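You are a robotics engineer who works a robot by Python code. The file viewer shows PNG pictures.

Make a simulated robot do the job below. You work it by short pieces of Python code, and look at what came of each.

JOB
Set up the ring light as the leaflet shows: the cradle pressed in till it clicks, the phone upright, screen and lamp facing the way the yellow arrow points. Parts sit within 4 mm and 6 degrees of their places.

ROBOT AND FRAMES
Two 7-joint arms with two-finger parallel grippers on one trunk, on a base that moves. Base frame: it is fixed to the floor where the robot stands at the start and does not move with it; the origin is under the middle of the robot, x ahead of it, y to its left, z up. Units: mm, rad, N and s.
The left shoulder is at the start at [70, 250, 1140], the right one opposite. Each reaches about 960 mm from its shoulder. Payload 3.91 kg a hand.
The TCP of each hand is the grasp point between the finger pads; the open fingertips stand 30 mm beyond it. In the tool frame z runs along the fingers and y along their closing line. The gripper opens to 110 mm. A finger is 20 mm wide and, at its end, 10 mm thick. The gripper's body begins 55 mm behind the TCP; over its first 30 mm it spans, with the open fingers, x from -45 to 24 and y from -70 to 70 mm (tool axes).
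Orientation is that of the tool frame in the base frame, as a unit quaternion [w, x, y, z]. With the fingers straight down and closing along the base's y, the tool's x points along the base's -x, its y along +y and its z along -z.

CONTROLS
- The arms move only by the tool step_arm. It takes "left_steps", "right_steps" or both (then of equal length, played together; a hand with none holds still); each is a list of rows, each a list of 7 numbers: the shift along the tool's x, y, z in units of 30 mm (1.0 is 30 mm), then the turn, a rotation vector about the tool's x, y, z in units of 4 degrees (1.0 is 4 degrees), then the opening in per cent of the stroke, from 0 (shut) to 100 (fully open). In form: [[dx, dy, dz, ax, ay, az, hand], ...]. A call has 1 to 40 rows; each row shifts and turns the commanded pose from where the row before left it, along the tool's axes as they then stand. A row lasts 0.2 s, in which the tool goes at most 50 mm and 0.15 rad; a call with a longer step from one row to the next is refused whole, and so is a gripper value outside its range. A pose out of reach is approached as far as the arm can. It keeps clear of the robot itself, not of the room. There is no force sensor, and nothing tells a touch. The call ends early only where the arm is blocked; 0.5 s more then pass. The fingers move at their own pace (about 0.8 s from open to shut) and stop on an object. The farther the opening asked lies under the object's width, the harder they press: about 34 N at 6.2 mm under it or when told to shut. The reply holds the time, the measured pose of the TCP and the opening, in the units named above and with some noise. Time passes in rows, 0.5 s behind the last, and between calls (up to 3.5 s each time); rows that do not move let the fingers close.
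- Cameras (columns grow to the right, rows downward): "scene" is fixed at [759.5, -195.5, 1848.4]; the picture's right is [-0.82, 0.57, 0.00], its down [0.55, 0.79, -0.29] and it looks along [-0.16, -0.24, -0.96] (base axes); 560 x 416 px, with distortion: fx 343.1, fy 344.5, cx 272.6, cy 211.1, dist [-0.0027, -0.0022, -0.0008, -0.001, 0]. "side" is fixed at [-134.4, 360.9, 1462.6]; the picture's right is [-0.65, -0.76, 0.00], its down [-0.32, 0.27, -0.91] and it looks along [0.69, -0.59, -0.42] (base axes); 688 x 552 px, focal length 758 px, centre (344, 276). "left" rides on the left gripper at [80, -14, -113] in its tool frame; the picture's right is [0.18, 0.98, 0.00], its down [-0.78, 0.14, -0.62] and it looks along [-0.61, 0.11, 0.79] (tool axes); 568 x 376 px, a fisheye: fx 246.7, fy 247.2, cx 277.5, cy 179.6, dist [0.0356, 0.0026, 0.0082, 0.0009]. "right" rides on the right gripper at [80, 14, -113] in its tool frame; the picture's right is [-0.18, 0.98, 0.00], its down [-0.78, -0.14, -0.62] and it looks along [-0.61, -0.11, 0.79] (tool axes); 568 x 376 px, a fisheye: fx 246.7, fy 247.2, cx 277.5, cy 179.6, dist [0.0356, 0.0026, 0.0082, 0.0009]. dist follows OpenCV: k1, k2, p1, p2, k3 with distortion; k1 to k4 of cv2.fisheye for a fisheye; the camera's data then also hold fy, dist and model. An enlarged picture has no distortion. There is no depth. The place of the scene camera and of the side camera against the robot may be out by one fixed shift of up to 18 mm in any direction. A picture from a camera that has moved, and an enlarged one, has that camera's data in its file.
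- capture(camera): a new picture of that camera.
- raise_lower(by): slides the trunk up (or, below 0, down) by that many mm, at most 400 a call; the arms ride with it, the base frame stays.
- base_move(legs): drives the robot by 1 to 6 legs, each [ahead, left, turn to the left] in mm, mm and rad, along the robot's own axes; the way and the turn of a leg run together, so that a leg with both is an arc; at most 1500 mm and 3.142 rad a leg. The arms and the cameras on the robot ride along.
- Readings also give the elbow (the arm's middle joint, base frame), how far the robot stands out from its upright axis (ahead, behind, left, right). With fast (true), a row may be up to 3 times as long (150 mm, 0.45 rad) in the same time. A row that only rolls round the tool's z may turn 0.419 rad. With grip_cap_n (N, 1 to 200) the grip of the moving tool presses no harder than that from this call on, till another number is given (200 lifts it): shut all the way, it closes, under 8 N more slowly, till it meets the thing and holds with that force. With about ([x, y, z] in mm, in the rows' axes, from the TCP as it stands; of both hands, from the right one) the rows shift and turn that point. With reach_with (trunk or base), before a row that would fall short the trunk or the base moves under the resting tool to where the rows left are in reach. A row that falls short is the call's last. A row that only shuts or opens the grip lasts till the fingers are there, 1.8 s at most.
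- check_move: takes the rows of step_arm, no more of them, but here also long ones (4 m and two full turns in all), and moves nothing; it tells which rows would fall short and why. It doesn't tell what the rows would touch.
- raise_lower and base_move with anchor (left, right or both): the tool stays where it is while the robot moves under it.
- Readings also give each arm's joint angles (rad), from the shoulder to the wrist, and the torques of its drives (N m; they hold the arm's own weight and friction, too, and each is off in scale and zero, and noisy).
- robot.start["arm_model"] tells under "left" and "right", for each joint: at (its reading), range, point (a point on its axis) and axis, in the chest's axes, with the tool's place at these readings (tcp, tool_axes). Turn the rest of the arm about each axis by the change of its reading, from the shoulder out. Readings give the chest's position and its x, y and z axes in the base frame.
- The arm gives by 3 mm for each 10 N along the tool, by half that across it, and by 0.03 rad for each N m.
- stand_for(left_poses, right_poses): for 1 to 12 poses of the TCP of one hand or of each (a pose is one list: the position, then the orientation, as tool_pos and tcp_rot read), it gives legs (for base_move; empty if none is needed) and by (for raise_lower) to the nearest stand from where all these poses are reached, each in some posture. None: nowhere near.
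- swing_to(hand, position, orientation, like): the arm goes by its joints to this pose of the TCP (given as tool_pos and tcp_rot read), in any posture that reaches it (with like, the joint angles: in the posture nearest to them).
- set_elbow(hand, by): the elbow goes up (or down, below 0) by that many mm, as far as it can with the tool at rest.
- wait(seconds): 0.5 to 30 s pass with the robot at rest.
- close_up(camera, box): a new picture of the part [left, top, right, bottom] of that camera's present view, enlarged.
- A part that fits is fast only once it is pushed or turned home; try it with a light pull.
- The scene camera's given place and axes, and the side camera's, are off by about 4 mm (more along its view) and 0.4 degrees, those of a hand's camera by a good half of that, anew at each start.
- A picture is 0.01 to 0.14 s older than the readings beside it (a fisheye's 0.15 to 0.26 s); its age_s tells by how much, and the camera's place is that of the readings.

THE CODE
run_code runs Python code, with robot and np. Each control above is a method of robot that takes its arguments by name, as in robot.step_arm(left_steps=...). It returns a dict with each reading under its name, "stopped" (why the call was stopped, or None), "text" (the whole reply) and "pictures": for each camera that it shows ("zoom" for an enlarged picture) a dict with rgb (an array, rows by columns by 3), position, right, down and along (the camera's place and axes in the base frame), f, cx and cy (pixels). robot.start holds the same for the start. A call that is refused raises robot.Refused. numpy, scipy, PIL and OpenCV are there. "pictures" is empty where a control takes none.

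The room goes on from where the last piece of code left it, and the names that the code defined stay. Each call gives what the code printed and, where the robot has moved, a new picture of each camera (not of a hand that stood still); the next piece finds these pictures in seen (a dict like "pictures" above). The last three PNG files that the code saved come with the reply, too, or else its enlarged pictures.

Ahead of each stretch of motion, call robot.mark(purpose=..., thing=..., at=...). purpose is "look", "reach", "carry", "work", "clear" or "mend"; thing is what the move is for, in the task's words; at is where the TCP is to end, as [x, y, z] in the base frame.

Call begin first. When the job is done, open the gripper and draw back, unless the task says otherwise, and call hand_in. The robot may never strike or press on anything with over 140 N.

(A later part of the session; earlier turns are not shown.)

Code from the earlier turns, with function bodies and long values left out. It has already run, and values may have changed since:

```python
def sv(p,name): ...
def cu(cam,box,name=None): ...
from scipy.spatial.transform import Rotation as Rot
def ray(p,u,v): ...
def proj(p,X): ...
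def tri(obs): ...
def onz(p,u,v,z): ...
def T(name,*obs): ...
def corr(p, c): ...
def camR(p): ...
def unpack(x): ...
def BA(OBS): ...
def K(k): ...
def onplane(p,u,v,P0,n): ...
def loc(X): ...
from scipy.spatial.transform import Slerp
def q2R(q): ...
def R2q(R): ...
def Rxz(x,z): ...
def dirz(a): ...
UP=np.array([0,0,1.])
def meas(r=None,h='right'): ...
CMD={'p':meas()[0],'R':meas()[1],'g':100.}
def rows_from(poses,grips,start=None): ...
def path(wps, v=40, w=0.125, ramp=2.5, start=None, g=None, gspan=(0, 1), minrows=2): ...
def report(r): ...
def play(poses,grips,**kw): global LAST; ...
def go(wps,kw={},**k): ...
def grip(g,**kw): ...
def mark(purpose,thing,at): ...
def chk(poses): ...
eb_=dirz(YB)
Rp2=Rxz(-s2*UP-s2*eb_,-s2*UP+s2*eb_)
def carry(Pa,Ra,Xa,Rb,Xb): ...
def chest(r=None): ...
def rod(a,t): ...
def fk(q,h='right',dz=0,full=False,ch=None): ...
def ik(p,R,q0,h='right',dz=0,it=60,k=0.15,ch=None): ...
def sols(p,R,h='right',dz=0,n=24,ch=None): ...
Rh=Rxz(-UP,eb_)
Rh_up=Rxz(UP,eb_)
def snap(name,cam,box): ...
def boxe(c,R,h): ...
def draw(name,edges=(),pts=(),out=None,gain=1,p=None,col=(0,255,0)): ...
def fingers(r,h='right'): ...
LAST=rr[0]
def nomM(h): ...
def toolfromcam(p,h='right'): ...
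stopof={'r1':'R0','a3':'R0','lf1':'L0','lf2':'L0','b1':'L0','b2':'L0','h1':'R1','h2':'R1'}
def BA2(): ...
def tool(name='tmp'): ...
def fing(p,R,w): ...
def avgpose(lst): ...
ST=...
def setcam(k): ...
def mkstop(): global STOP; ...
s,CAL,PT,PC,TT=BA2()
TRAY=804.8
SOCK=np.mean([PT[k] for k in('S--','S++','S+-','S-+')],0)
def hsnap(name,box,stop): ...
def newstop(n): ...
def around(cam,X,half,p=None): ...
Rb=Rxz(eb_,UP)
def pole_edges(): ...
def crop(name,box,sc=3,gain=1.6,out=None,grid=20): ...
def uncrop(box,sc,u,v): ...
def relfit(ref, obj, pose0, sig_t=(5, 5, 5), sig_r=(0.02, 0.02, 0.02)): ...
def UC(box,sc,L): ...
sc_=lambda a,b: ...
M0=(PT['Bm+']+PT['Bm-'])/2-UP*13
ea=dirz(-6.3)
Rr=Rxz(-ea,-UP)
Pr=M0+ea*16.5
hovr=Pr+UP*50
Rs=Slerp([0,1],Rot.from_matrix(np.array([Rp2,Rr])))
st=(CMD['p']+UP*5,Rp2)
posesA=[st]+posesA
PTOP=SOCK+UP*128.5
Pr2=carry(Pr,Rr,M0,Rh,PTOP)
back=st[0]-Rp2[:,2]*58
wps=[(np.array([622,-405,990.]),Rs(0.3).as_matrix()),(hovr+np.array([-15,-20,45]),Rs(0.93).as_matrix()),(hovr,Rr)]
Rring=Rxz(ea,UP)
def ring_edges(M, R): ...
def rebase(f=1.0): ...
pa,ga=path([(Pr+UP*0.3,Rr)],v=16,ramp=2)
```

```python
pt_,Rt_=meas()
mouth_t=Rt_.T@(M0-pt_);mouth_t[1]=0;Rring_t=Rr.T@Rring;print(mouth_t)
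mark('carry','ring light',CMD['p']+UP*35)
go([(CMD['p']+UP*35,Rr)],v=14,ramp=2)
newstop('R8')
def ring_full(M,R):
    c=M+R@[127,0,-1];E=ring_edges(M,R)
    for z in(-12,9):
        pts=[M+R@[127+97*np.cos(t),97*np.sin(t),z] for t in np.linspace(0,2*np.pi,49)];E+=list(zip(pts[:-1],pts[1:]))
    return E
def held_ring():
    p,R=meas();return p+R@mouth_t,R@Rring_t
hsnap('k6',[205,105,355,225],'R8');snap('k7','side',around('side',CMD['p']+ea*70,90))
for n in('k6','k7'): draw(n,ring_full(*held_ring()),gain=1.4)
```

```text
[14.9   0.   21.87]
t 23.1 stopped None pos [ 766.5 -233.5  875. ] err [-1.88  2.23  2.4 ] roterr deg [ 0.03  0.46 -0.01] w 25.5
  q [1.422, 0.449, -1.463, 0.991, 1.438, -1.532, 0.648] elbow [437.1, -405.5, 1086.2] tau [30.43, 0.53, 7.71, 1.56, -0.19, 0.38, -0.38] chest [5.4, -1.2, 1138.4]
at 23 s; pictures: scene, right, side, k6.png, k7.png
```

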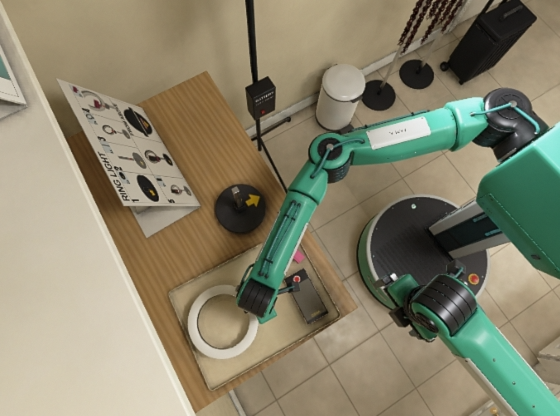

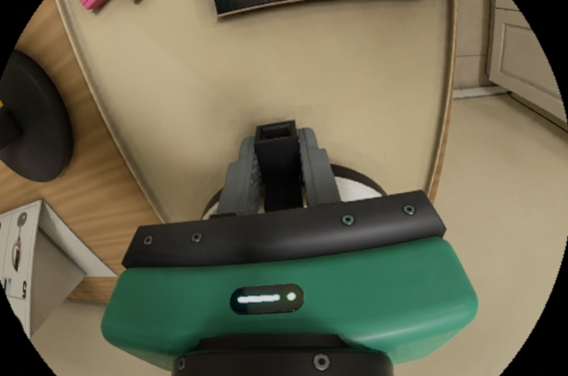

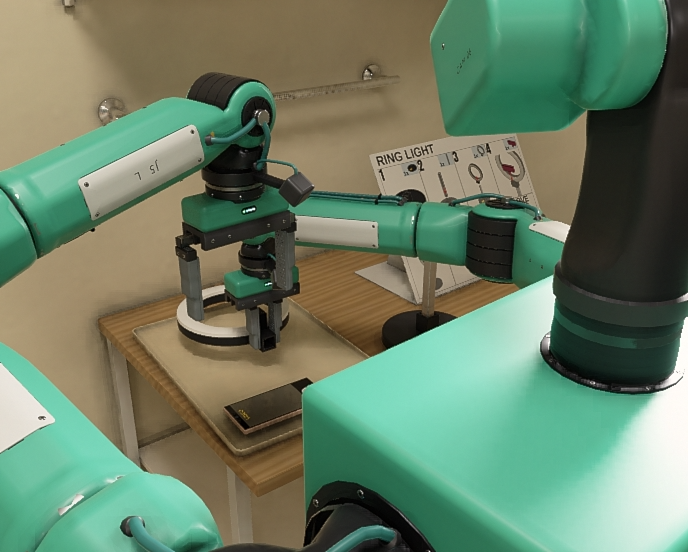

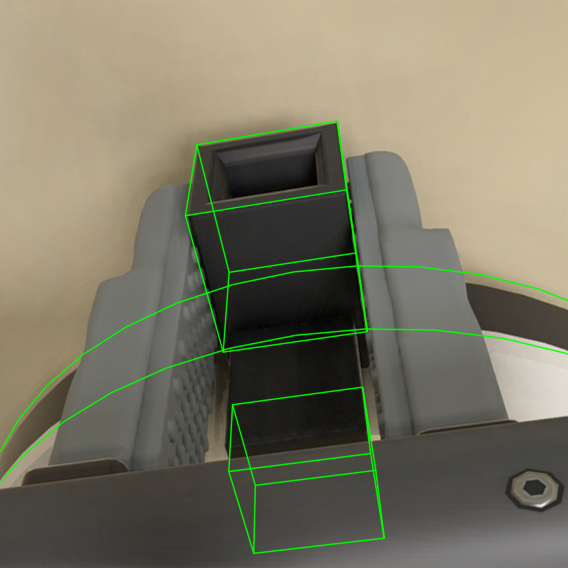

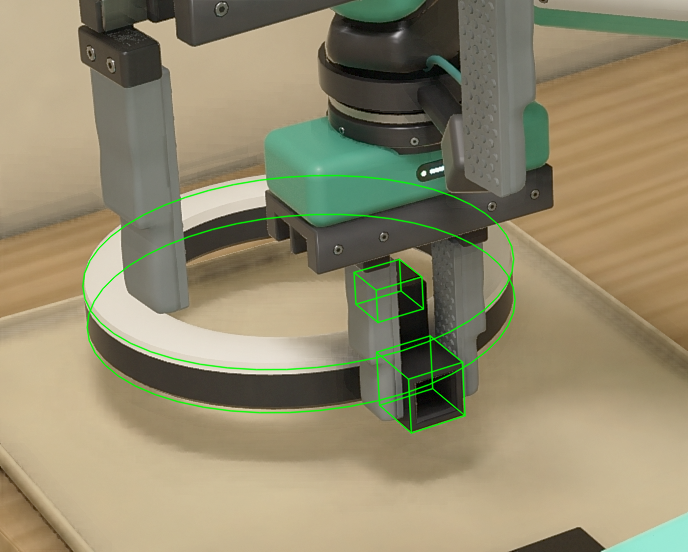

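```python
CMD['p']=CMD['p']+np.array([-1.2,1.0,1.5])
Pr2=PTOP-Rh@mouth_t
hov3=Pr2+UP*14
Rs=Slerp([0,1],Rot.from_matrix(np.array([Rr,Rh])))
wps=[(np.array([735,-290,960.]),Rs(0.35).as_matrix()),(np.array([665,-440,1030.]),Rs(0.87).as_matrix()),(hov3+np.array([0,6,14]),Rs(0.99).as_matrix()),(hov3,Rh)]
poses,gr=path(wps,v=36,w=0.11)
for p,R in poses: print(p.round(),'mouth',(p+R@mouth_t).round(),'top',(p+R@(mouth_t+[-224,0,0])).round(),'cam',(p+R@[100,14,-113]).round())
r=chk(poses+[(Pr2-UP*28,Rh)])
if 'every row' in r['text']:
    mark('carry','ring light',hov3);play(poses,gr)
    newstop('R9')
    hsnap('m1',[225,45,335,165],'R9');snap('m2','scene',around('scene',PTOP+UP*20,46));snap('m3','side',around('side',PTOP+UP*15,57))
    for n in('m1','m2','m3'): draw(n,ring_edges(*held_ring())+boxe(PTOP-UP*80,Rb,[7.5,7.5,80]),gain=1.5)
```

```text
[ 766. -236.  878.] mouth [ 752. -235.  856.] top [ 974. -259.  860.] cam [ 666. -211.  989.]
[ 763. -241.  889.] mouth [ 750. -239.  866.] top [ 972. -263.  885.] cam [ 656. -215.  994.]
[ 758. -249.  907.] mouth [ 747. -248.  883.] top [ 966. -271.  923.] cam [ 641. -223. 1000.]
[ 752. -260.  924.] mouth [ 744. -259.  899.] top [ 957. -281.  962.] cam [ 626. -233. 1004.]
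[ 745. -271.  940.] mouth [ 740. -270.  914.] top [ 946. -291. 1000.] cam [ 612. -244. 1006.]
[ 739. -283.  954.] mouth [ 736. -283.  927.] top [ 932. -302. 1034.] cam [ 599. -256. 1006.]
[ 731. -297.  966.] mouth [ 732. -297.  939.] top [ 915. -315. 1066.] cam [ 587. -270. 1003.]
[ 724. -312.  978.] mouth [ 727. -312.  952.] top [ 896. -328. 1097.] cam [ 576. -285.  999.]
[ 716. -328.  991.] mouth [ 722. -328.  965.] top [ 875. -343. 1127.] cam [ 567. -302.  996.]
[ 708. -346. 1002.] mouth [ 716. -346.  977.] top [ 852. -359. 1155.] cam [ 559. -320.  992.]
[ 699. -365. 1012.] mouth [ 710. -366.  988.] top [ 826. -377. 1179.] cam [ 552. -340.  987.]
[ 689. -386. 1021.] mouth [ 703. -387.  998.] top [ 799. -396. 1200.] cam [ 546. -361.  980.]
[ 679. -408. 1027.] mouth [ 695. -409. 1006.] top [ 770. -416. 1217.] cam [ 541. -384.  971.]
[ 669. -432. 1030.] mouth [ 686. -433. 1010.] top [ 739. -438. 1228.] cam [ 536. -409.  959.]
[ 655. -460. 1029.] mouth [ 674. -462. 1011.] top [ 705. -464. 1233.] cam [ 530. -438.  946.]
[ 641. -490. 1025.] mouth [ 662. -491. 1009.] top [ 674. -492. 1232.] cam [ 524. -468.  931.]
[ 639. -502. 1014.] mouth [ 661. -503.  999.] top [ 662. -503. 1223.] cam [ 527. -481.  915.]
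[ 639. -504. 1008.] mouth [ 661. -505.  993.] top [ 661. -505. 1217.] cam [ 527. -483.  908.]
every row is in reach
t 27.3 stopped None pos [ 638.4 -504.7 1007.3] err [-0.67 -0.75 -0.58] roterr deg [-0.07  0.41 -0.25] w 25.5
  q [0.969, 1.464, -1.281, 1.951, -0.564, -0.613, 2.033] elbow [122.6, -647.1, 1110.1] tau [13.56, 10.41, 10.34, 1.41, -0.71, -0.23, -0.42] chest [3.8, -0.7, 1140.4]
at 27 s; pictures: scene, right, side, m1.png, m2.png, m3.png
```

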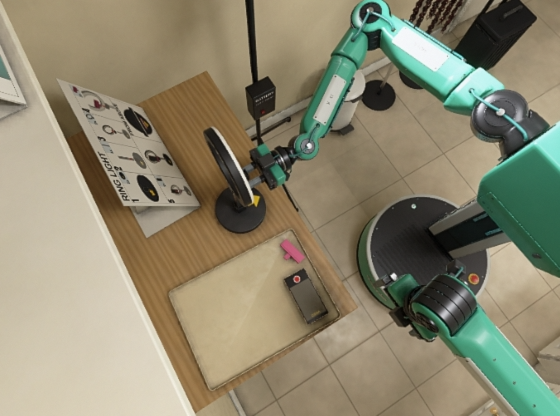

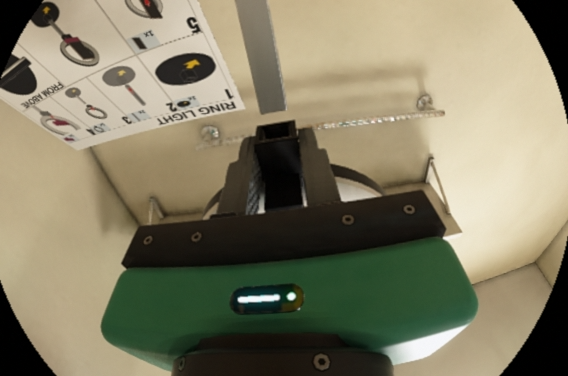

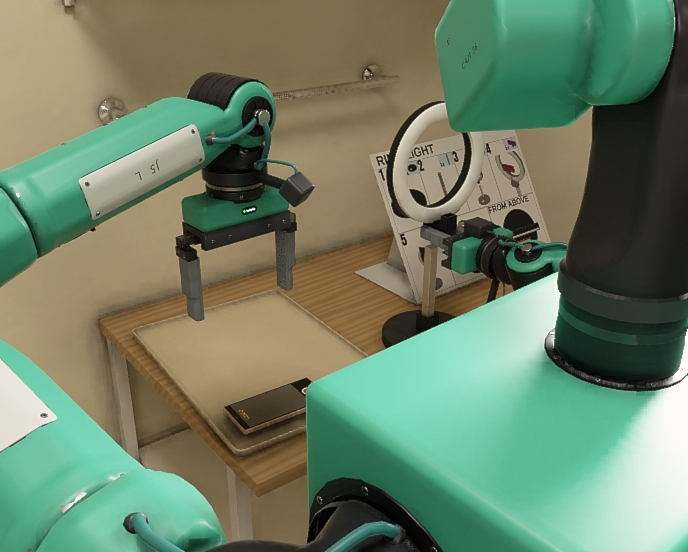

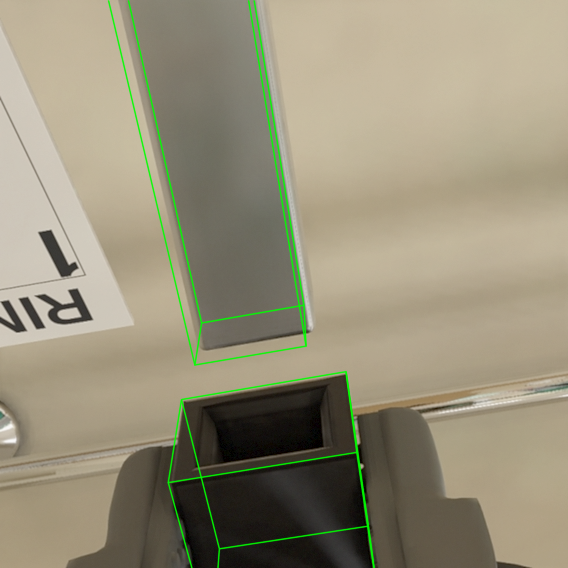

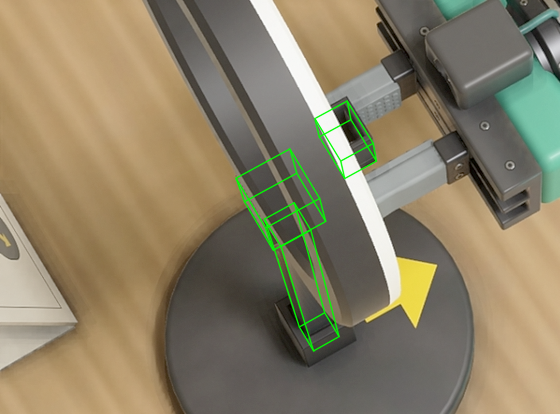

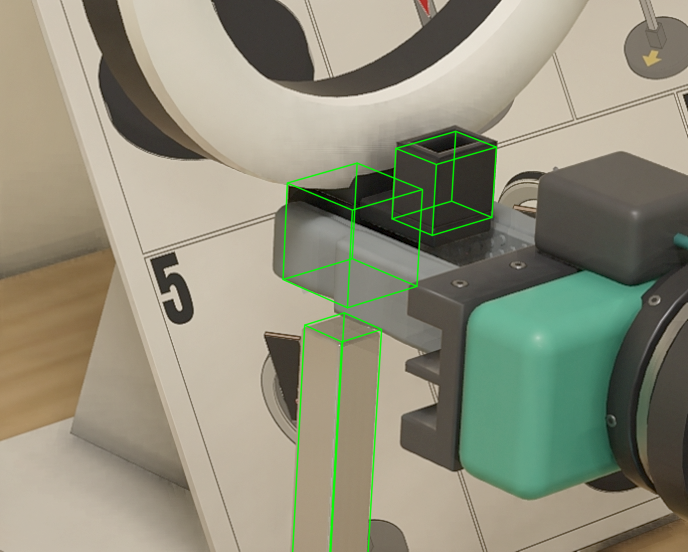

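```python
def lsnap(name,X,half=35):
    c=robot.capture(camera='left')['pictures']['left']
    snap(name,'left',around('left',X,half,p=c));ST['L_'+name]=('left',*meas(LAST,'left'),110.1);stopof[name]='L_'+name;setcam(name)
lsnap('m4',PTOP+UP*15,30)
draw('m4',ring_edges(*held_ring())+boxe(PTOP-UP*80,Rb,[7.5,7.5,80]),gain=1.5)
crop('m3',(260,110,510,370),3,gain=1.8);crop('m1',(150,290,390,510),3,gain=1.8)
```

```text
at 27 s; pictures: m4.png, m3c.png, m1c.png
```

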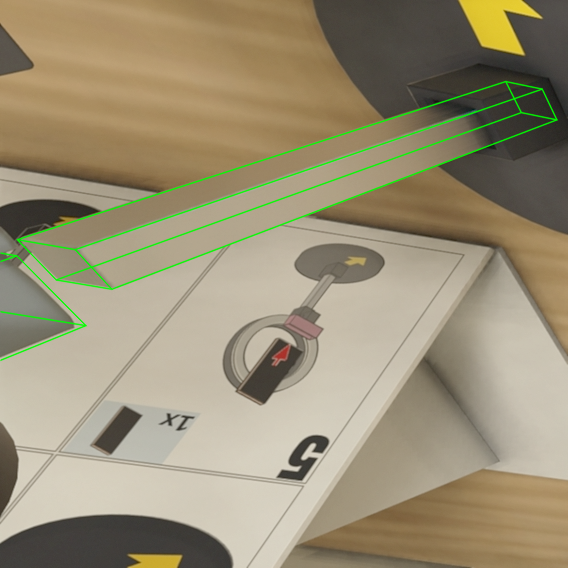

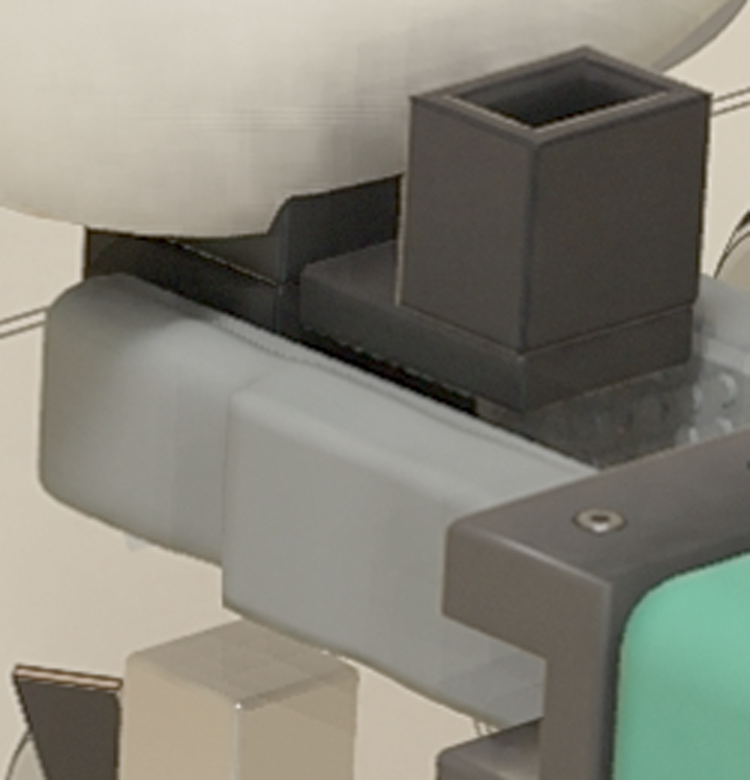

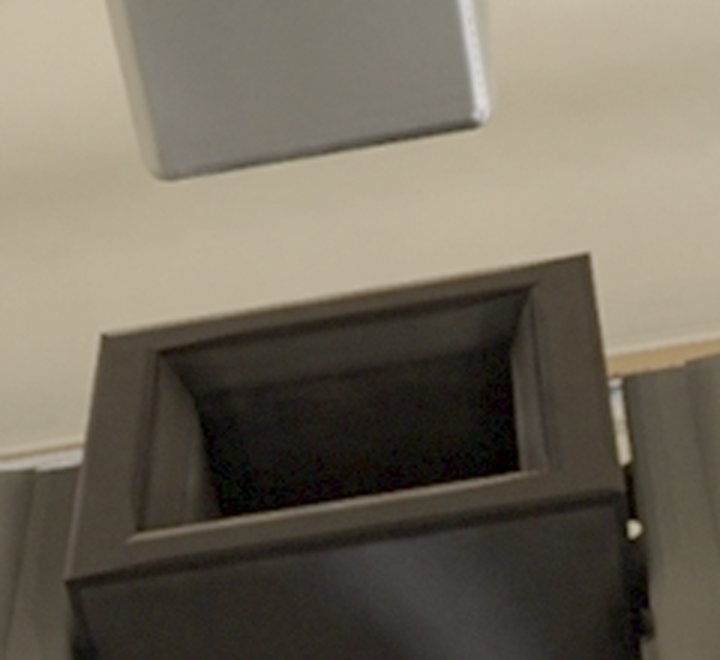

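```python
pc=lambda a,b:PTOP+Rb@[7.4*a,7.4*b,0]
b1,b3=(150,290),(260,110)
ref={'m1':UC(b1,3,[(pc(-1,-1),153,184),(pc(-1,1),494,124)]),
     'm3':UC(b3,3,[(pc(1,1),124,656),(pc(1,-1),245,618),(pc(-1,-1),359,670),(pc(-1,1),238,707)])}
obj={'m1':UC(b1,3,[((13,-13,0),103,335),((13,13,0),590,253),((-13,13,0),622,490),((-13,-13,0),67,582)]),
     'm3':UC(b3,3,[((-26.3,11,49.5),411,97),((-26.3,-11,49.5),585,46),((-41.7,-11,49.5),712,95),((-41.7,11,49.5),535,146)])}
rp,rR=relfit(ref,obj,(PTOP+UP*14,Rb),sig_t=(2,2,2),sig_r=(.01,.01,.01))
print(rp-PTOP, held_ring()[0]-PTOP)
crop('m2',(290,70,410,200),5,gain=1.6)
snap('m5','scene',around('scene',PTOP+UP*130,60));draw('m5',ring_full(*held_ring()),gain=1.3)
snap('m6','side',around('side',PTOP+UP*120,100));draw('m6',ring_full(*held_ring()),gain=1.3)
```

```text
m1 offset px [  7.49 -13.8 ] spread [2.03 0.71]
m3 offset px [-2.48  3.74] spread [0.87 0.38]
d [-0.2  -2.2   1.96] rot deg [-0.11 -0.16 -0.39] res [ 0.8 -0.2  0.4 -0.3 -0.3  0.7 -0.8 -0.2 -0.4 -0.   1.6  0.1 -0.2 -0.  -1.3  0.2]
[-0.2  -2.2  15.96] [-0.79 -0.86 13.27]
at 27 s; pictures: m2c.png, m5.png, m6.png
```

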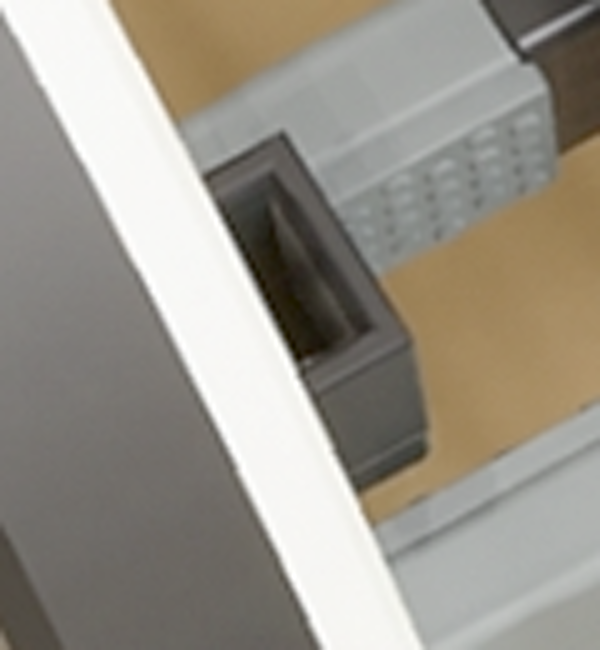

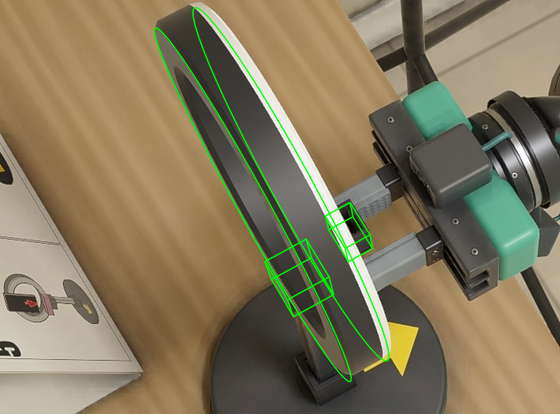

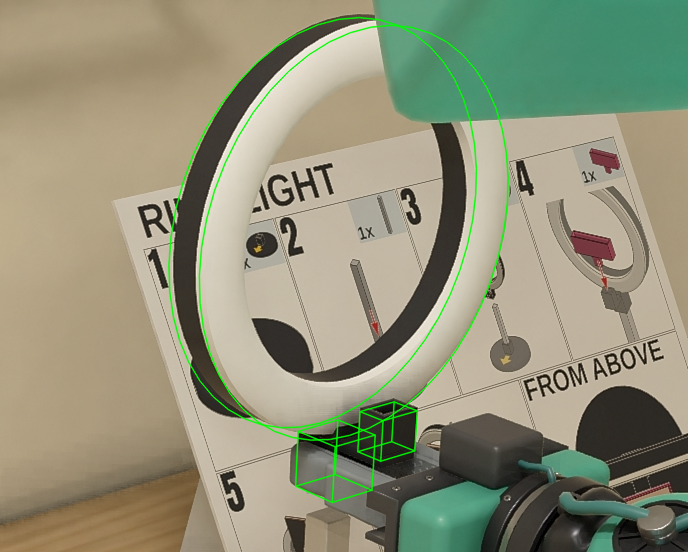

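```python
p0=CMD['p'].copy();pm0=meas()[0]
Rh2=Rot.from_rotvec(np.radians([0,-0.1,0.3])).as_matrix()@Rh
dd=np.array([0.3,2.0,0])
tg=p0+dd-UP*(16+29)
mark('carry','ring light',tg)
go([(p0+dd-UP*7,Rh2),(tg,Rh2)],v=6,ramp=2)
print('moved',meas()[0]-pm0)
newstop('R10')
hsnap('n1',[225,45,335,165],'R10');snap('n3','side',around('side',PTOP-UP*5,57))
for n in('n1','n3'): draw(n,ring_edges(*held_ring())+boxe(PTOP-UP*80,Rb,[7.5,7.5,80]),gain=1.5)
```

```text
t 29.6 stopped None pos [ 638.7 -502.8  963.5] err [-0.67 -0.85  0.62] roterr deg [ 0.07 -0.23  0.1 ] w 25.5
  q [0.962, 1.426, -1.381, 1.908, -0.74, -0.665, 2.187] elbow [138.0, -643.6, 1099.0] tau [11.71, 9.63, 8.25, 1.84, -0.41, -0.08, -0.34] chest [3.5, -0.6, 1140.1]
moved [  0.3   1.9 -43.8]
at 30 s; pictures: scene, right, side, n1.png, n3.png
```

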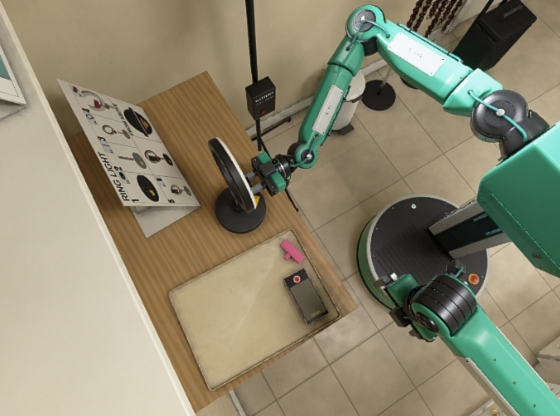

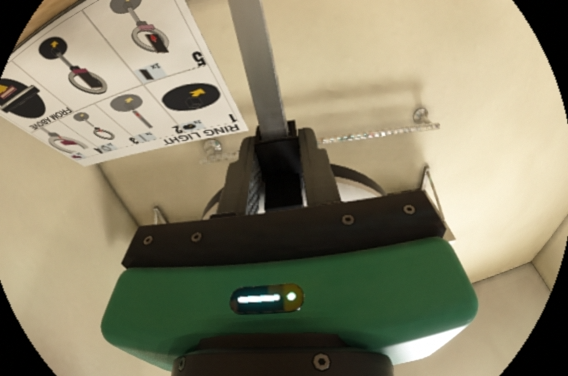

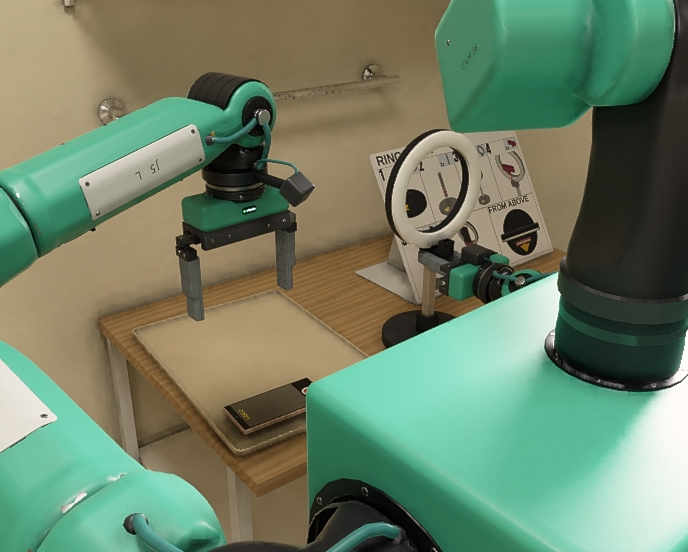

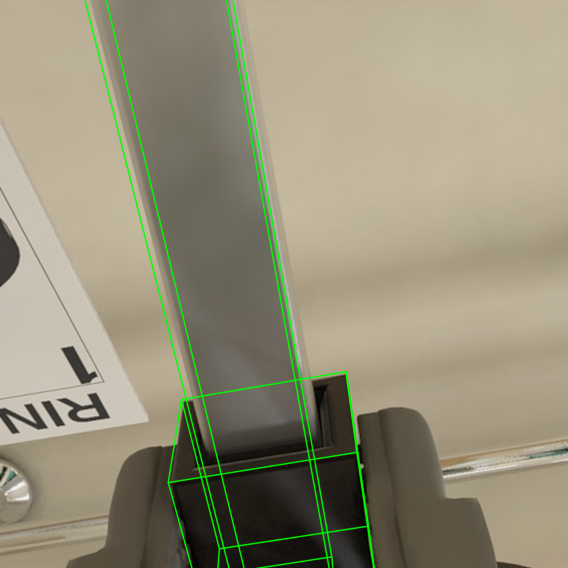

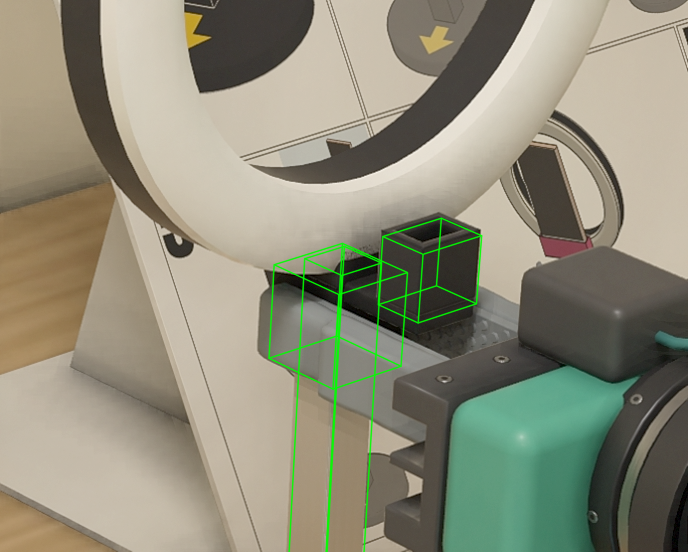

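```python
pm1=meas()[0]
mark('work','ring light',CMD['p']-UP*5)
go([(CMD['p']-UP*5,Rh2)],v=2.5,ramp=1)
print('moved',meas()[0]-pm1)
newstop('R11')
snap('n4','side',around('side',PTOP-UP*5,57))
draw('n4',ring_edges(*held_ring())+boxe(PTOP-UP*80,Rb,[7.5,7.5,80]),gain=1.5)
```

```text
t 30.6 stopped None pos [ 639.1 -502.9  963.1] err [-0.27 -0.95  5.22] roterr deg [-0.03 -0.95  0.02] w 25.5
  q [0.955, 1.419, -1.379, 1.895, -0.766, -0.672, 2.208] elbow [135.9, -640.1, 1098.1] tau [5.45, 8.1, 2.25, 1.0, 0.82, 1.22, -0.35] chest [3.4, -1.2, 1140.1]
moved [ 0.4 -0.1 -0.4]
at 31 s; pictures: scene, right, side, n4.png
```

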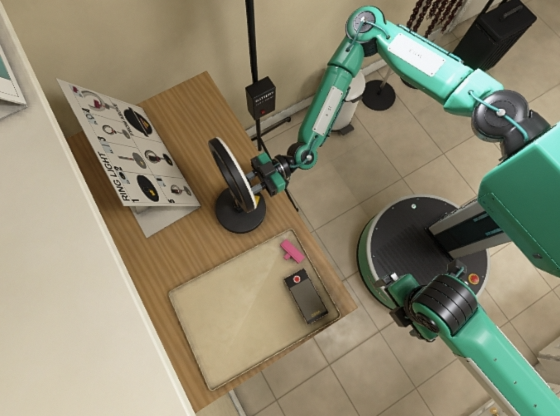

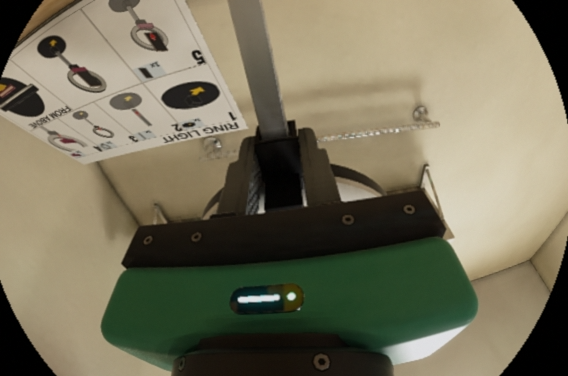

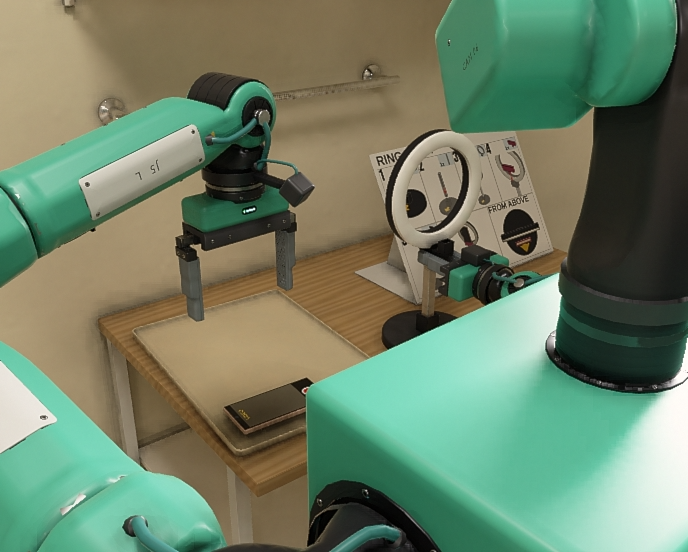

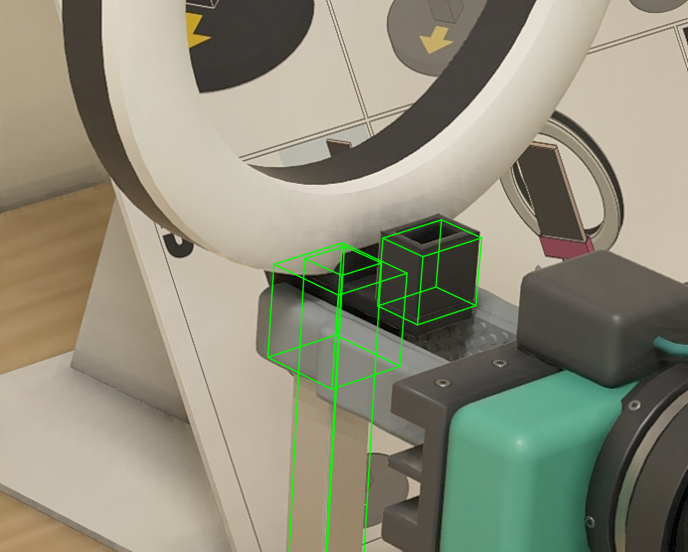

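```python
cC=np.mean([PT[k] for k in('C1','C2','C3','C4')],0);cC[2]=811.5;ec=dirz(10.4)
Rc=Rxz(-ec,-UP);Pc=cC.copy();Pc[2]=TRAY+2+30
hovc=Pc+UP*45
st=(CMD['p']+UP*5,Rh2)
back=st[0]-Rh2[:,2]*65
pa,ga=path([(back,Rh2)],start=st,v=30,ramp=1.5)
Rs=Slerp([0,1],Rot.from_matrix(np.array([Rh2,Rc])))
wps=[(np.array([565,-390,965.]),Rs(0.45).as_matrix()),(hovc+np.array([-8,-8,35]),Rs(0.95).as_matrix()),(hovc,Rc)]
pb,gb=path(wps,start=(back,Rh2))
MOUTH=PTOP-UP*28;RC=MOUTH+UP*127
def hand_pts(p,R,w=110):
    L=[[x,y,z] for x in(-10,10) for y in(-w/2-17,-w/2,w/2,w/2+17) for z in(30,0,-50)]+[[x,y,z] for x in(-45,24) for y in(-70,-35,0,35,70) for z in(-55,-85,-110)]+[[x,y,z] for x in(60,105) for y in(-5,35) for z in(-95,-140)]+[[50*np.cos(a),50*np.sin(a),z] for a in np.arange(8)*np.pi/4 for z in(-140,-190,-240)]
    return p+np.array(L,float)@R.T
def clear_stand(X,cradle=False):
    l=(X-RC)@Rb
    d_ring=np.hypot(np.maximum(np.abs(np.hypot(l[:,1],l[:,2])-84)-13,0),np.maximum(np.abs(l[:,0])-13,0))
    def db(c,h): return np.linalg.norm(np.maximum(np.abs((X-c)@Rb)-h,0),axis=1)
    ds=[d_ring,db(SOCK+UP*50,[14,14,85]),db(MOUTH+Rb@[-27,0,37],[15,11,13]),db(SOCK-UP*39,[75,75,8]),X[:,2]-TRAY+np.maximum(0,510-X[:,0])]
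    if cradle: ds.append(db(MOUTH+Rb@[-34,0,63],[7,39,14]))
    return np.array([d.min() for d in ds]).round()
for p,R in pb: print(p.round(),clear_stand(hand_pts(p,R,86)))
chk([st]+pa+pb+[(Pc,Rc)]);
```

```text
[ 574. -494.  963.] [ 47.  49.  30. 117.  87.]
[ 571. -482.  964.] [ 48.  47.  22. 130. 104.]
[ 568. -463.  964.] [ 51.  48.  21. 128. 130.]
[ 567. -443.  965.] [ 52.  49.  23. 127. 139.]
[ 566. -425.  965.] [ 55.  51.  26. 125. 136.]
[ 565. -408.  965.] [ 58.  55.  36. 123. 133.]
[ 565. -393.  965.] [ 63.  64.  49. 121. 131.]
[ 566. -378.  964.] [ 70.  73.  63. 119. 128.]
[ 569. -365.  961.] [ 75.  83.  77. 115. 124.]
[ 573. -352.  956.] [ 62.  92.  85. 109. 118.]
[ 579. -339.  949.] [ 50. 102.  91. 103. 110.]
[ 585. -328.  939.] [ 46. 104. 100.  97. 101.]
[ 592. -318.  928.] [ 40. 111. 112.  92.  90.]
[ 599. -308.  911.] [ 49. 121. 117.  85.  76.]
[ 604. -303.  889.] [ 64. 127. 119.  74.  54.]
[ 605. -302.  882.] [ 69. 127. 119.  72.  47.]
every row is in reach
at 31 s; pictures: scene, side
```

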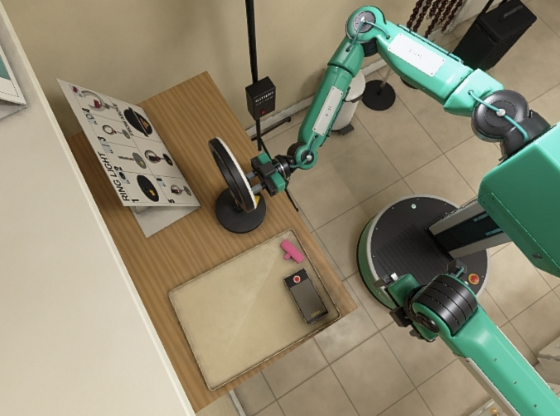

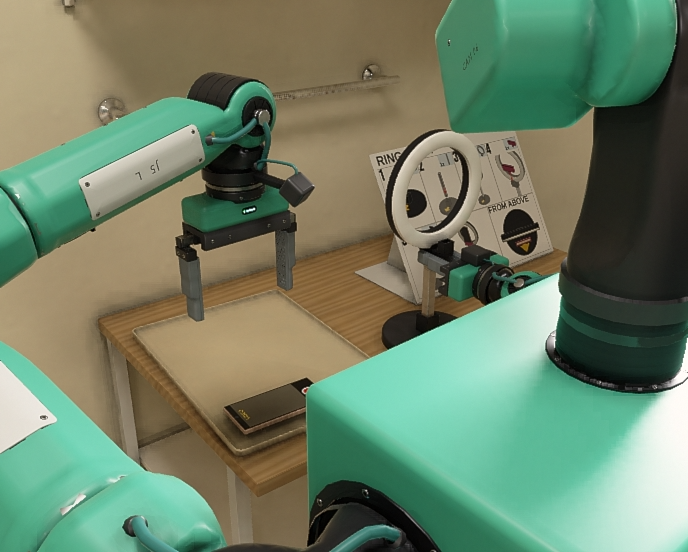

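```python
mark('clear','ring light',back)
play([st,st]+pa,[0,50]+list(np.linspace(60,79,len(pa))))
mark('reach','cradle',hovc)
play(pb,[79]*len(pb))
newstop('R12')
Rcr=Rxz(ec,UP)
def cradle_edges(C,R):
    # C: centre of the body; R: x along the peg
    return boxe(C,R,[13.3,38.8,6.8])+boxe(C+R@[22.3,0,0],R,[9,6.6,3.5])
hsnap('o1',[190,75,370,215],'R12');snap('o2','side',around('side',MOUTH+UP*35,57))
draw('o1',cradle_edges(cC,Rcr)+fing(*meas(),LAST['right_width']),gain=1.2)
Rup=Rxz(UP,-eb_)
draw('o2',ring_edges(MOUTH,Rup)+boxe(PTOP-UP*80,Rb,[7.5,7.5,80]),gain=1.5)
```

```text
t 32.5 stopped None pos [ 571.7 -498.3  961.5] err [-2.77  0.13 -1.26] roterr deg [ 0.08  0.18 -0.06] w 86.7
  q [0.881, 1.562, -1.395, 2.075, -0.805, -0.752, 2.25] elbow [90.2, -649.6, 1132.2] tau [9.19, 11.06, 8.05, 1.68, -0.64, -0.27, -0.36] chest [3.7, -1.8, 1141.4]
t 36.1 stopped None pos [ 604.1 -300.3  880.8] err [-1.2  1.6 -1. ] roterr deg [ 0.1   0.12 -0.42] w 86.7
  q [1.3, 0.897, -1.363, 1.71, 1.403, -1.587, 0.618] elbow [325.7, -552.8, 1070.9] tau [21.14, 2.7, 9.13, 1.24, 0.07, 0.17, -0.42] chest [4.8, -0.4, 1136.8]
at 36 s; pictures: scene, right, side, o1.png, o2.png
```

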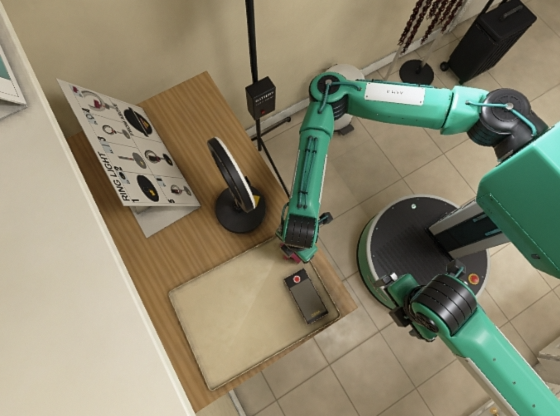

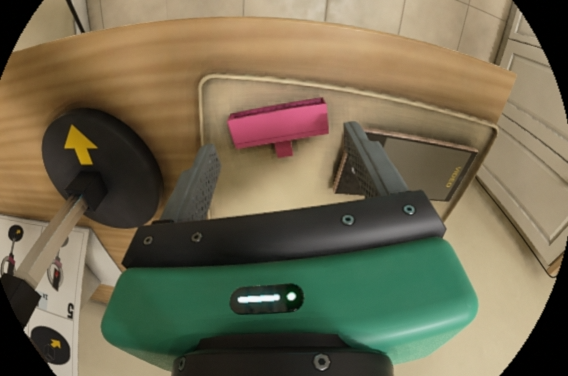

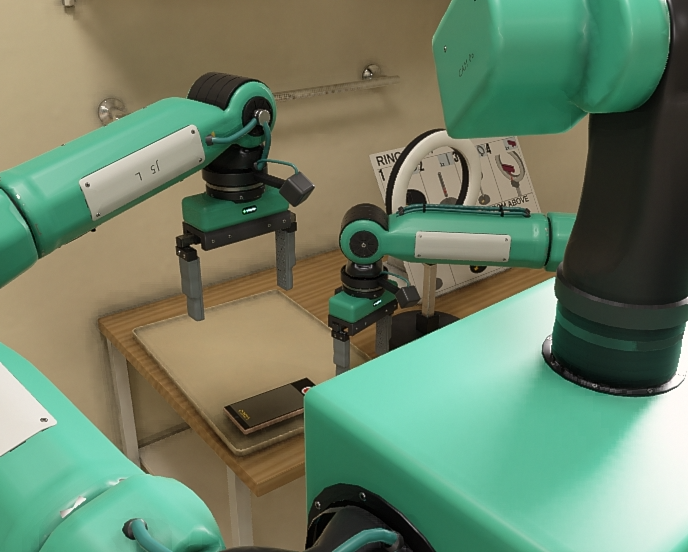

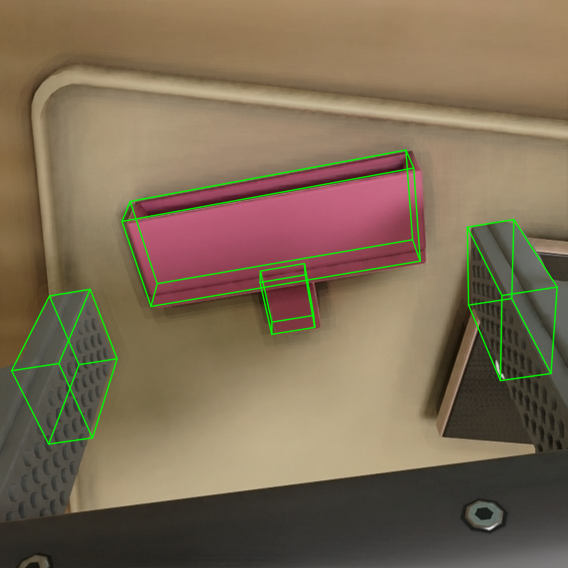

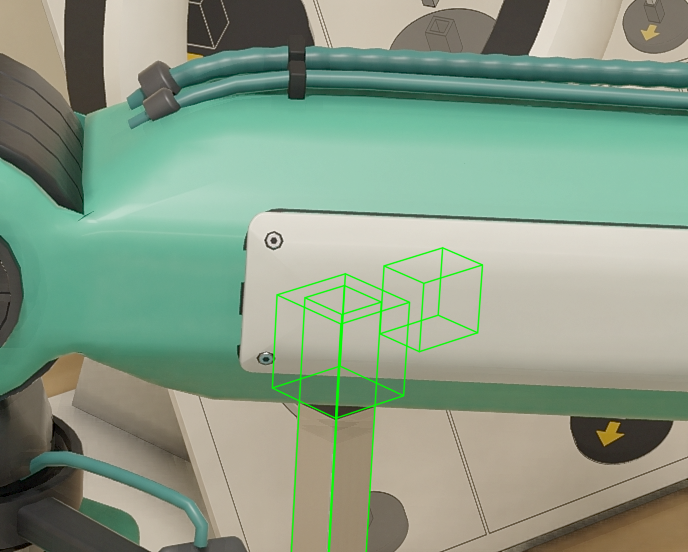

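```python
cC2=cC+1.2*dirz(100.4)
rebase()
Pc=cC2.copy();Pc[2]=TRAY+1.3+30
Rc2=Rot.from_rotvec([0,0,np.radians(0.25)]).as_matrix()@Rc
mark('reach','cradle',Pc)
pa,ga=path([(Pc,Rc2)],v=15,ramp=2)
play(pa+[pa[-1]],ga+[0])
newstop('R13')
hsnap('o3',[180,100,380,225],'R13')
draw('o3',cradle_edges(cC2,Rcr)+fing(*meas(),LAST['right_width']),gain=1.2)
```

```text
t 38.2 stopped None pos [ 605.3 -301.4  836.3] err [ 0.22 -0.68  0.2 ] roterr deg [0.22 0.14 0.13] w 77.4
  q [1.234, 0.881, -1.381, 1.676, 1.353, -1.518, 0.593] elbow [329.1, -545.1, 1051.8] tau [21.32, 3.74, 8.22, 2.46, 0.14, 0.24, -0.38] chest [4.9, -0.3, 1136.8]
at 38 s; pictures: scene, right, side, o3.png
```

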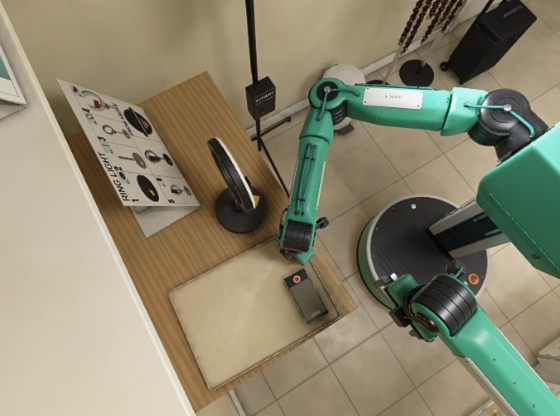

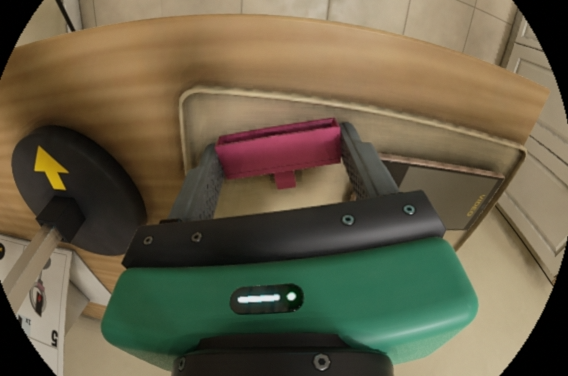

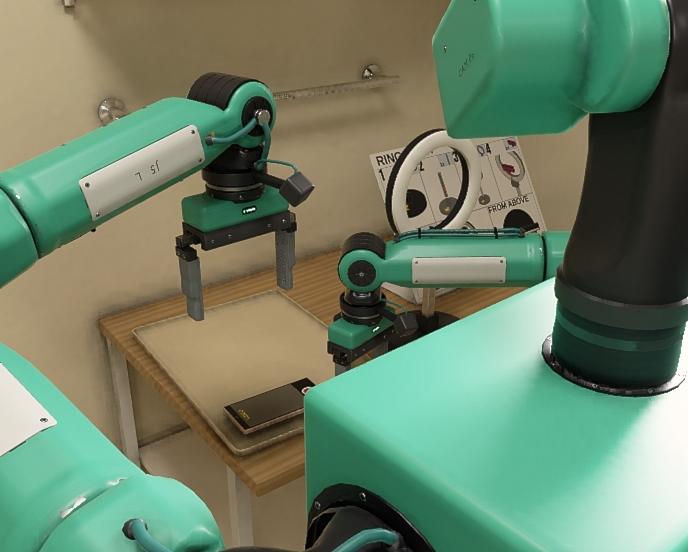

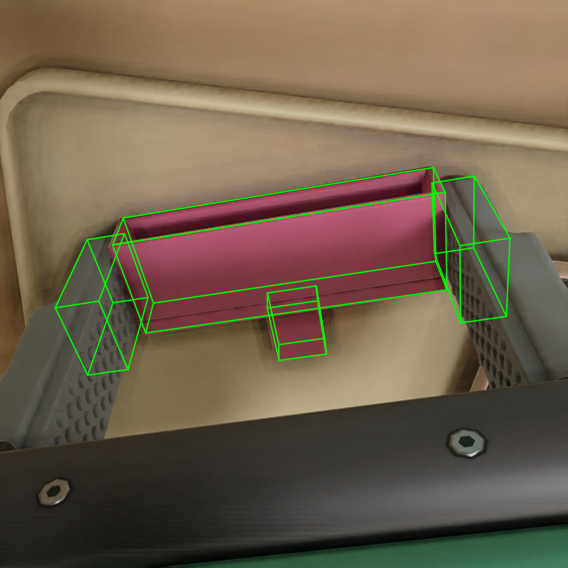

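```python
pt_,Rt_=meas()
cr_t=Rt_.T@(cC2-pt_);cr_t[1]=0;Rcr_t=Rxz([-1,0,0],[0,0,-1]);peg_t=cr_t+[-31.3,0,0];print(cr_t)
SS=MOUTH+Rb@[-34,0,49.5]
Pc2=SS-Rh_up@peg_t;hov4=Pc2+UP*12
qa=np.array(LAST['right_joint angles']);qb,e,m,el=ik(hov4,Rh_up,[1.0,1.5,-1.3,2.03,-0.6,-0.65,-1.09],k=0.02);print(qb,e,el)
Rmid=fk((qa+qb)/2)[1];print(Rmid.T)
rv=Rot.from_matrix(Rh_up@Rc2.T).as_rotvec();ang=np.linalg.norm(rv);ax=rv/ang
cands=[(ax,ang),(-ax,2*np.pi-ang)]
for a,t in cands: print(a,t,Rot.from_matrix(rod(a,t/2)@Rc2@Rmid.T).magnitude())
a,t=min(cands,key=lambda c:Rot.from_matrix(rod(c[0],c[1]/2)@Rc2@Rmid.T).magnitude())
Rs=lambda f:rod(a,t*f)@Rc2
wps=[(CMD['p']+UP*45,Rc2),(np.array([575,-325,945.]),Rs(0.25)),(np.array([555,-390,1010.]),Rs(0.55)),(np.array([565,-470,1055.]),Rs(0.87)),(hov4+np.array([-6,1,10]),Rs(0.995)),(hov4,Rh_up)]
poses,gr=path(wps,v=36,w=0.135)
def cr_pts(p,R): return p+(cr_t+np.array([[x,y,z] for x in(-13.3,13.3) for y in(-39,0,39) for z in(-7,7)]+[[-31.3,y,0] for y in(-7,7)]))@R.T
q=qa
for p,R in poses:
    q,e,m,el=ik(p,R,q,it=15,k=0.01)
    print(p.round(),R[:,2],clear_stand(np.vstack([hand_pts(p,R,78),cr_pts(p,R)])),q,el.round())
chk(poses+[(Pc2-UP*25,Rh_up)]);
```

```text
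[ 0.05  0.   24.8 ]
[ 1.    1.57 -1.27  2.07 -0.48 -0.61 -1.15] 0.00021408595967478615 [  89.39 -648.44 1132.88]
[[-0.35 -0.93  0.06]
 [-0.56  0.16 -0.81]
 [ 0.75 -0.32 -0.58]]
[-0.71 -0.04  0.7 ] 2.9684146002825065 0.5477955740487547
[ 0.71  0.04 -0.7 ] 3.3147707068970798 2.9679307835149435
[ 605. -301.  843.] [-0. -0. -1.] [ 70. 128. 122.  69.   7.] [ 1.25  0.88 -1.39  1.67  1.36 -1.52  0.59] [ 327. -545. 1055.]
[ 605. -301.  865.] [-0. -0. -1.] [ 71. 128. 120.  71.  28.] [ 1.28  0.89 -1.38  1.69  1.39 -1.55  0.59] [ 328. -547. 1065.]
[ 605. -301.  890.] [ 0.   -0.05 -1.  ] [ 72. 129. 123.  80.  52.] [ 1.34  0.89 -1.4   1.71  1.39 -1.61  0.57] [ 334. -546. 1079.]
[ 601. -303.  905.] [ 0.02 -0.14 -0.99] [ 78. 131. 125.  90.  63.] [ 1.4   0.87 -1.45  1.74  1.35 -1.67  0.52] [ 339. -543. 1092.]
[ 595. -307.  917.] [ 0.04 -0.23 -0.97] [ 82. 128. 127. 101.  69.] [ 1.45  0.87 -1.5   1.78  1.31 -1.72  0.47] [ 342. -542. 1105.]
[ 587. -313.  926.] [ 0.07 -0.32 -0.95] [ 85. 124. 130. 111.  75.] [ 1.5   0.87 -1.55  1.83  1.26 -1.76  0.41] [ 343. -542. 1117.]
[ 580. -319.  935.] [ 0.11 -0.4  -0.91] [ 84. 120. 123. 119.  80.] [ 1.54  0.88 -1.61  1.88  1.21 -1.8   0.35] [ 342. -543. 1129.]
[ 575. -325.  945.] [ 0.16 -0.47 -0.87] [ 85. 117. 115. 129.  86.] [ 1.59  0.88 -1.67  1.92  1.16 -1.83  0.29] [ 341. -544. 1141.]
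[ 571. -332.  956.] [ 0.21 -0.53 -0.82] [ 83. 114. 109. 134.  95.] [ 1.64  0.89 -1.73  1.97  1.1  -1.85  0.22] [ 339. -546. 1153.]
[ 567. -341.  966.] [ 0.27 -0.59 -0.76] [ 71. 110. 104. 138. 104.] [ 1.69  0.9  -1.79  2.02  1.03 -1.86  0.14] [ 335. -549. 1165.]
[ 563. -350.  977.] [ 0.33 -0.63 -0.7 ] [ 62. 106. 100. 136. 113.] [ 1.74  0.91 -1.85  2.07  0.96 -1.87  0.06] [ 328. -554. 1175.]
[ 559. -361.  987.] [ 0.4  -0.66 -0.64] [ 54. 104.  96. 137. 123.] [ 1.78  0.94 -1.91  2.12  0.87 -1.87 -0.04] [ 319. -560. 1184.]
[ 557. -372.  996.] [ 0.47 -0.67 -0.57] [ 49. 103.  91. 138. 133.] [ 1.82  0.97 -1.96  2.16  0.78 -1.87 -0.13] [ 308. -567. 1190.]
[ 555. -383. 1005.] [ 0.53 -0.68 -0.51] [ 45. 102.  87. 143. 143.] [ 1.85  1.   -2.01  2.2   0.67 -1.85 -0.24] [ 294. -576. 1193.]
[ 555. -394. 1013.] [ 0.6  -0.67 -0.44] [ 43. 101.  84. 149. 153.] [ 1.88  1.05 -2.06  2.24  0.55 -1.82 -0.35] [ 279. -586. 1193.]
[ 555. -405. 1021.] [ 0.67 -0.65 -0.37] [ 40.  99.  76. 158. 164.] [ 1.9   1.1  -2.09  2.27  0.43 -1.77 -0.48] [ 261. -597. 1190.]
[ 556. -416. 1030.] [ 0.73 -0.61 -0.31] [ 39.  94.  71. 168. 176.] [ 1.91  1.17 -2.11  2.3   0.31 -1.7  -0.61] [ 238. -609. 1184.]
[ 557. -428. 1038.] [ 0.78 -0.57 -0.25] [ 38.  89.  66. 178. 189.] [ 1.91  1.24 -2.12  2.31  0.19 -1.61 -0.74] [ 213. -621. 1176.]
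[ 559. -439. 1045.] [ 0.84 -0.51 -0.19] [ 38.  85.  57. 188. 200.] [ 1.9   1.32 -2.12  2.32  0.08 -1.49 -0.87] [ 184. -632. 1165.]
[ 561. -451. 1051.] [ 0.88 -0.45 -0.14] [ 39.  81.  51. 197. 210.] [ 1.89  1.4  -2.11  2.31 -0.01 -1.35 -0.99] [ 155. -640. 1154.]
[ 563. -462. 1054.] [ 0.92 -0.37 -0.09] [ 40.  76.  47. 201. 211.] [ 1.86  1.48 -2.09  2.3  -0.1  -1.2  -1.08] [ 127. -645. 1144.]
[ 566. -474. 1055.] [ 0.96 -0.29 -0.06] [ 41.  70.  39. 201. 207.] [ 1.83  1.54 -2.06  2.27 -0.19 -1.03 -1.16] [ 102. -648. 1136.]
[ 576. -487. 1055.] [ 0.98 -0.2  -0.03] [ 35.  61.  30. 198. 199.] [ 1.8   1.58 -2.04  2.21 -0.27 -0.85 -1.2 ] [  86. -649. 1132.]
[ 589. -498. 1054.] [ 0.99 -0.11 -0.01] [ 27.  50.  22. 195. 201.] [ 1.77  1.6  -2.01  2.13 -0.36 -0.69 -1.21] [  81. -649. 1131.]
[ 599. -501. 1050.] [ 1.   -0.06 -0.  ] [ 19.  41.  18. 190. 200.] [ 1.74  1.59 -1.99  2.08 -0.44 -0.61 -1.19] [  85. -649. 1131.]
[ 602. -502. 1044.] [ 1.   -0.06 -0.  ] [ 16.  34.  12. 183. 194.] [ 1.71  1.57 -1.97  2.07 -0.48 -0.61 -1.16] [  89. -648. 1132.]
every row is in reach
at 38 s; pictures: scene, side
```

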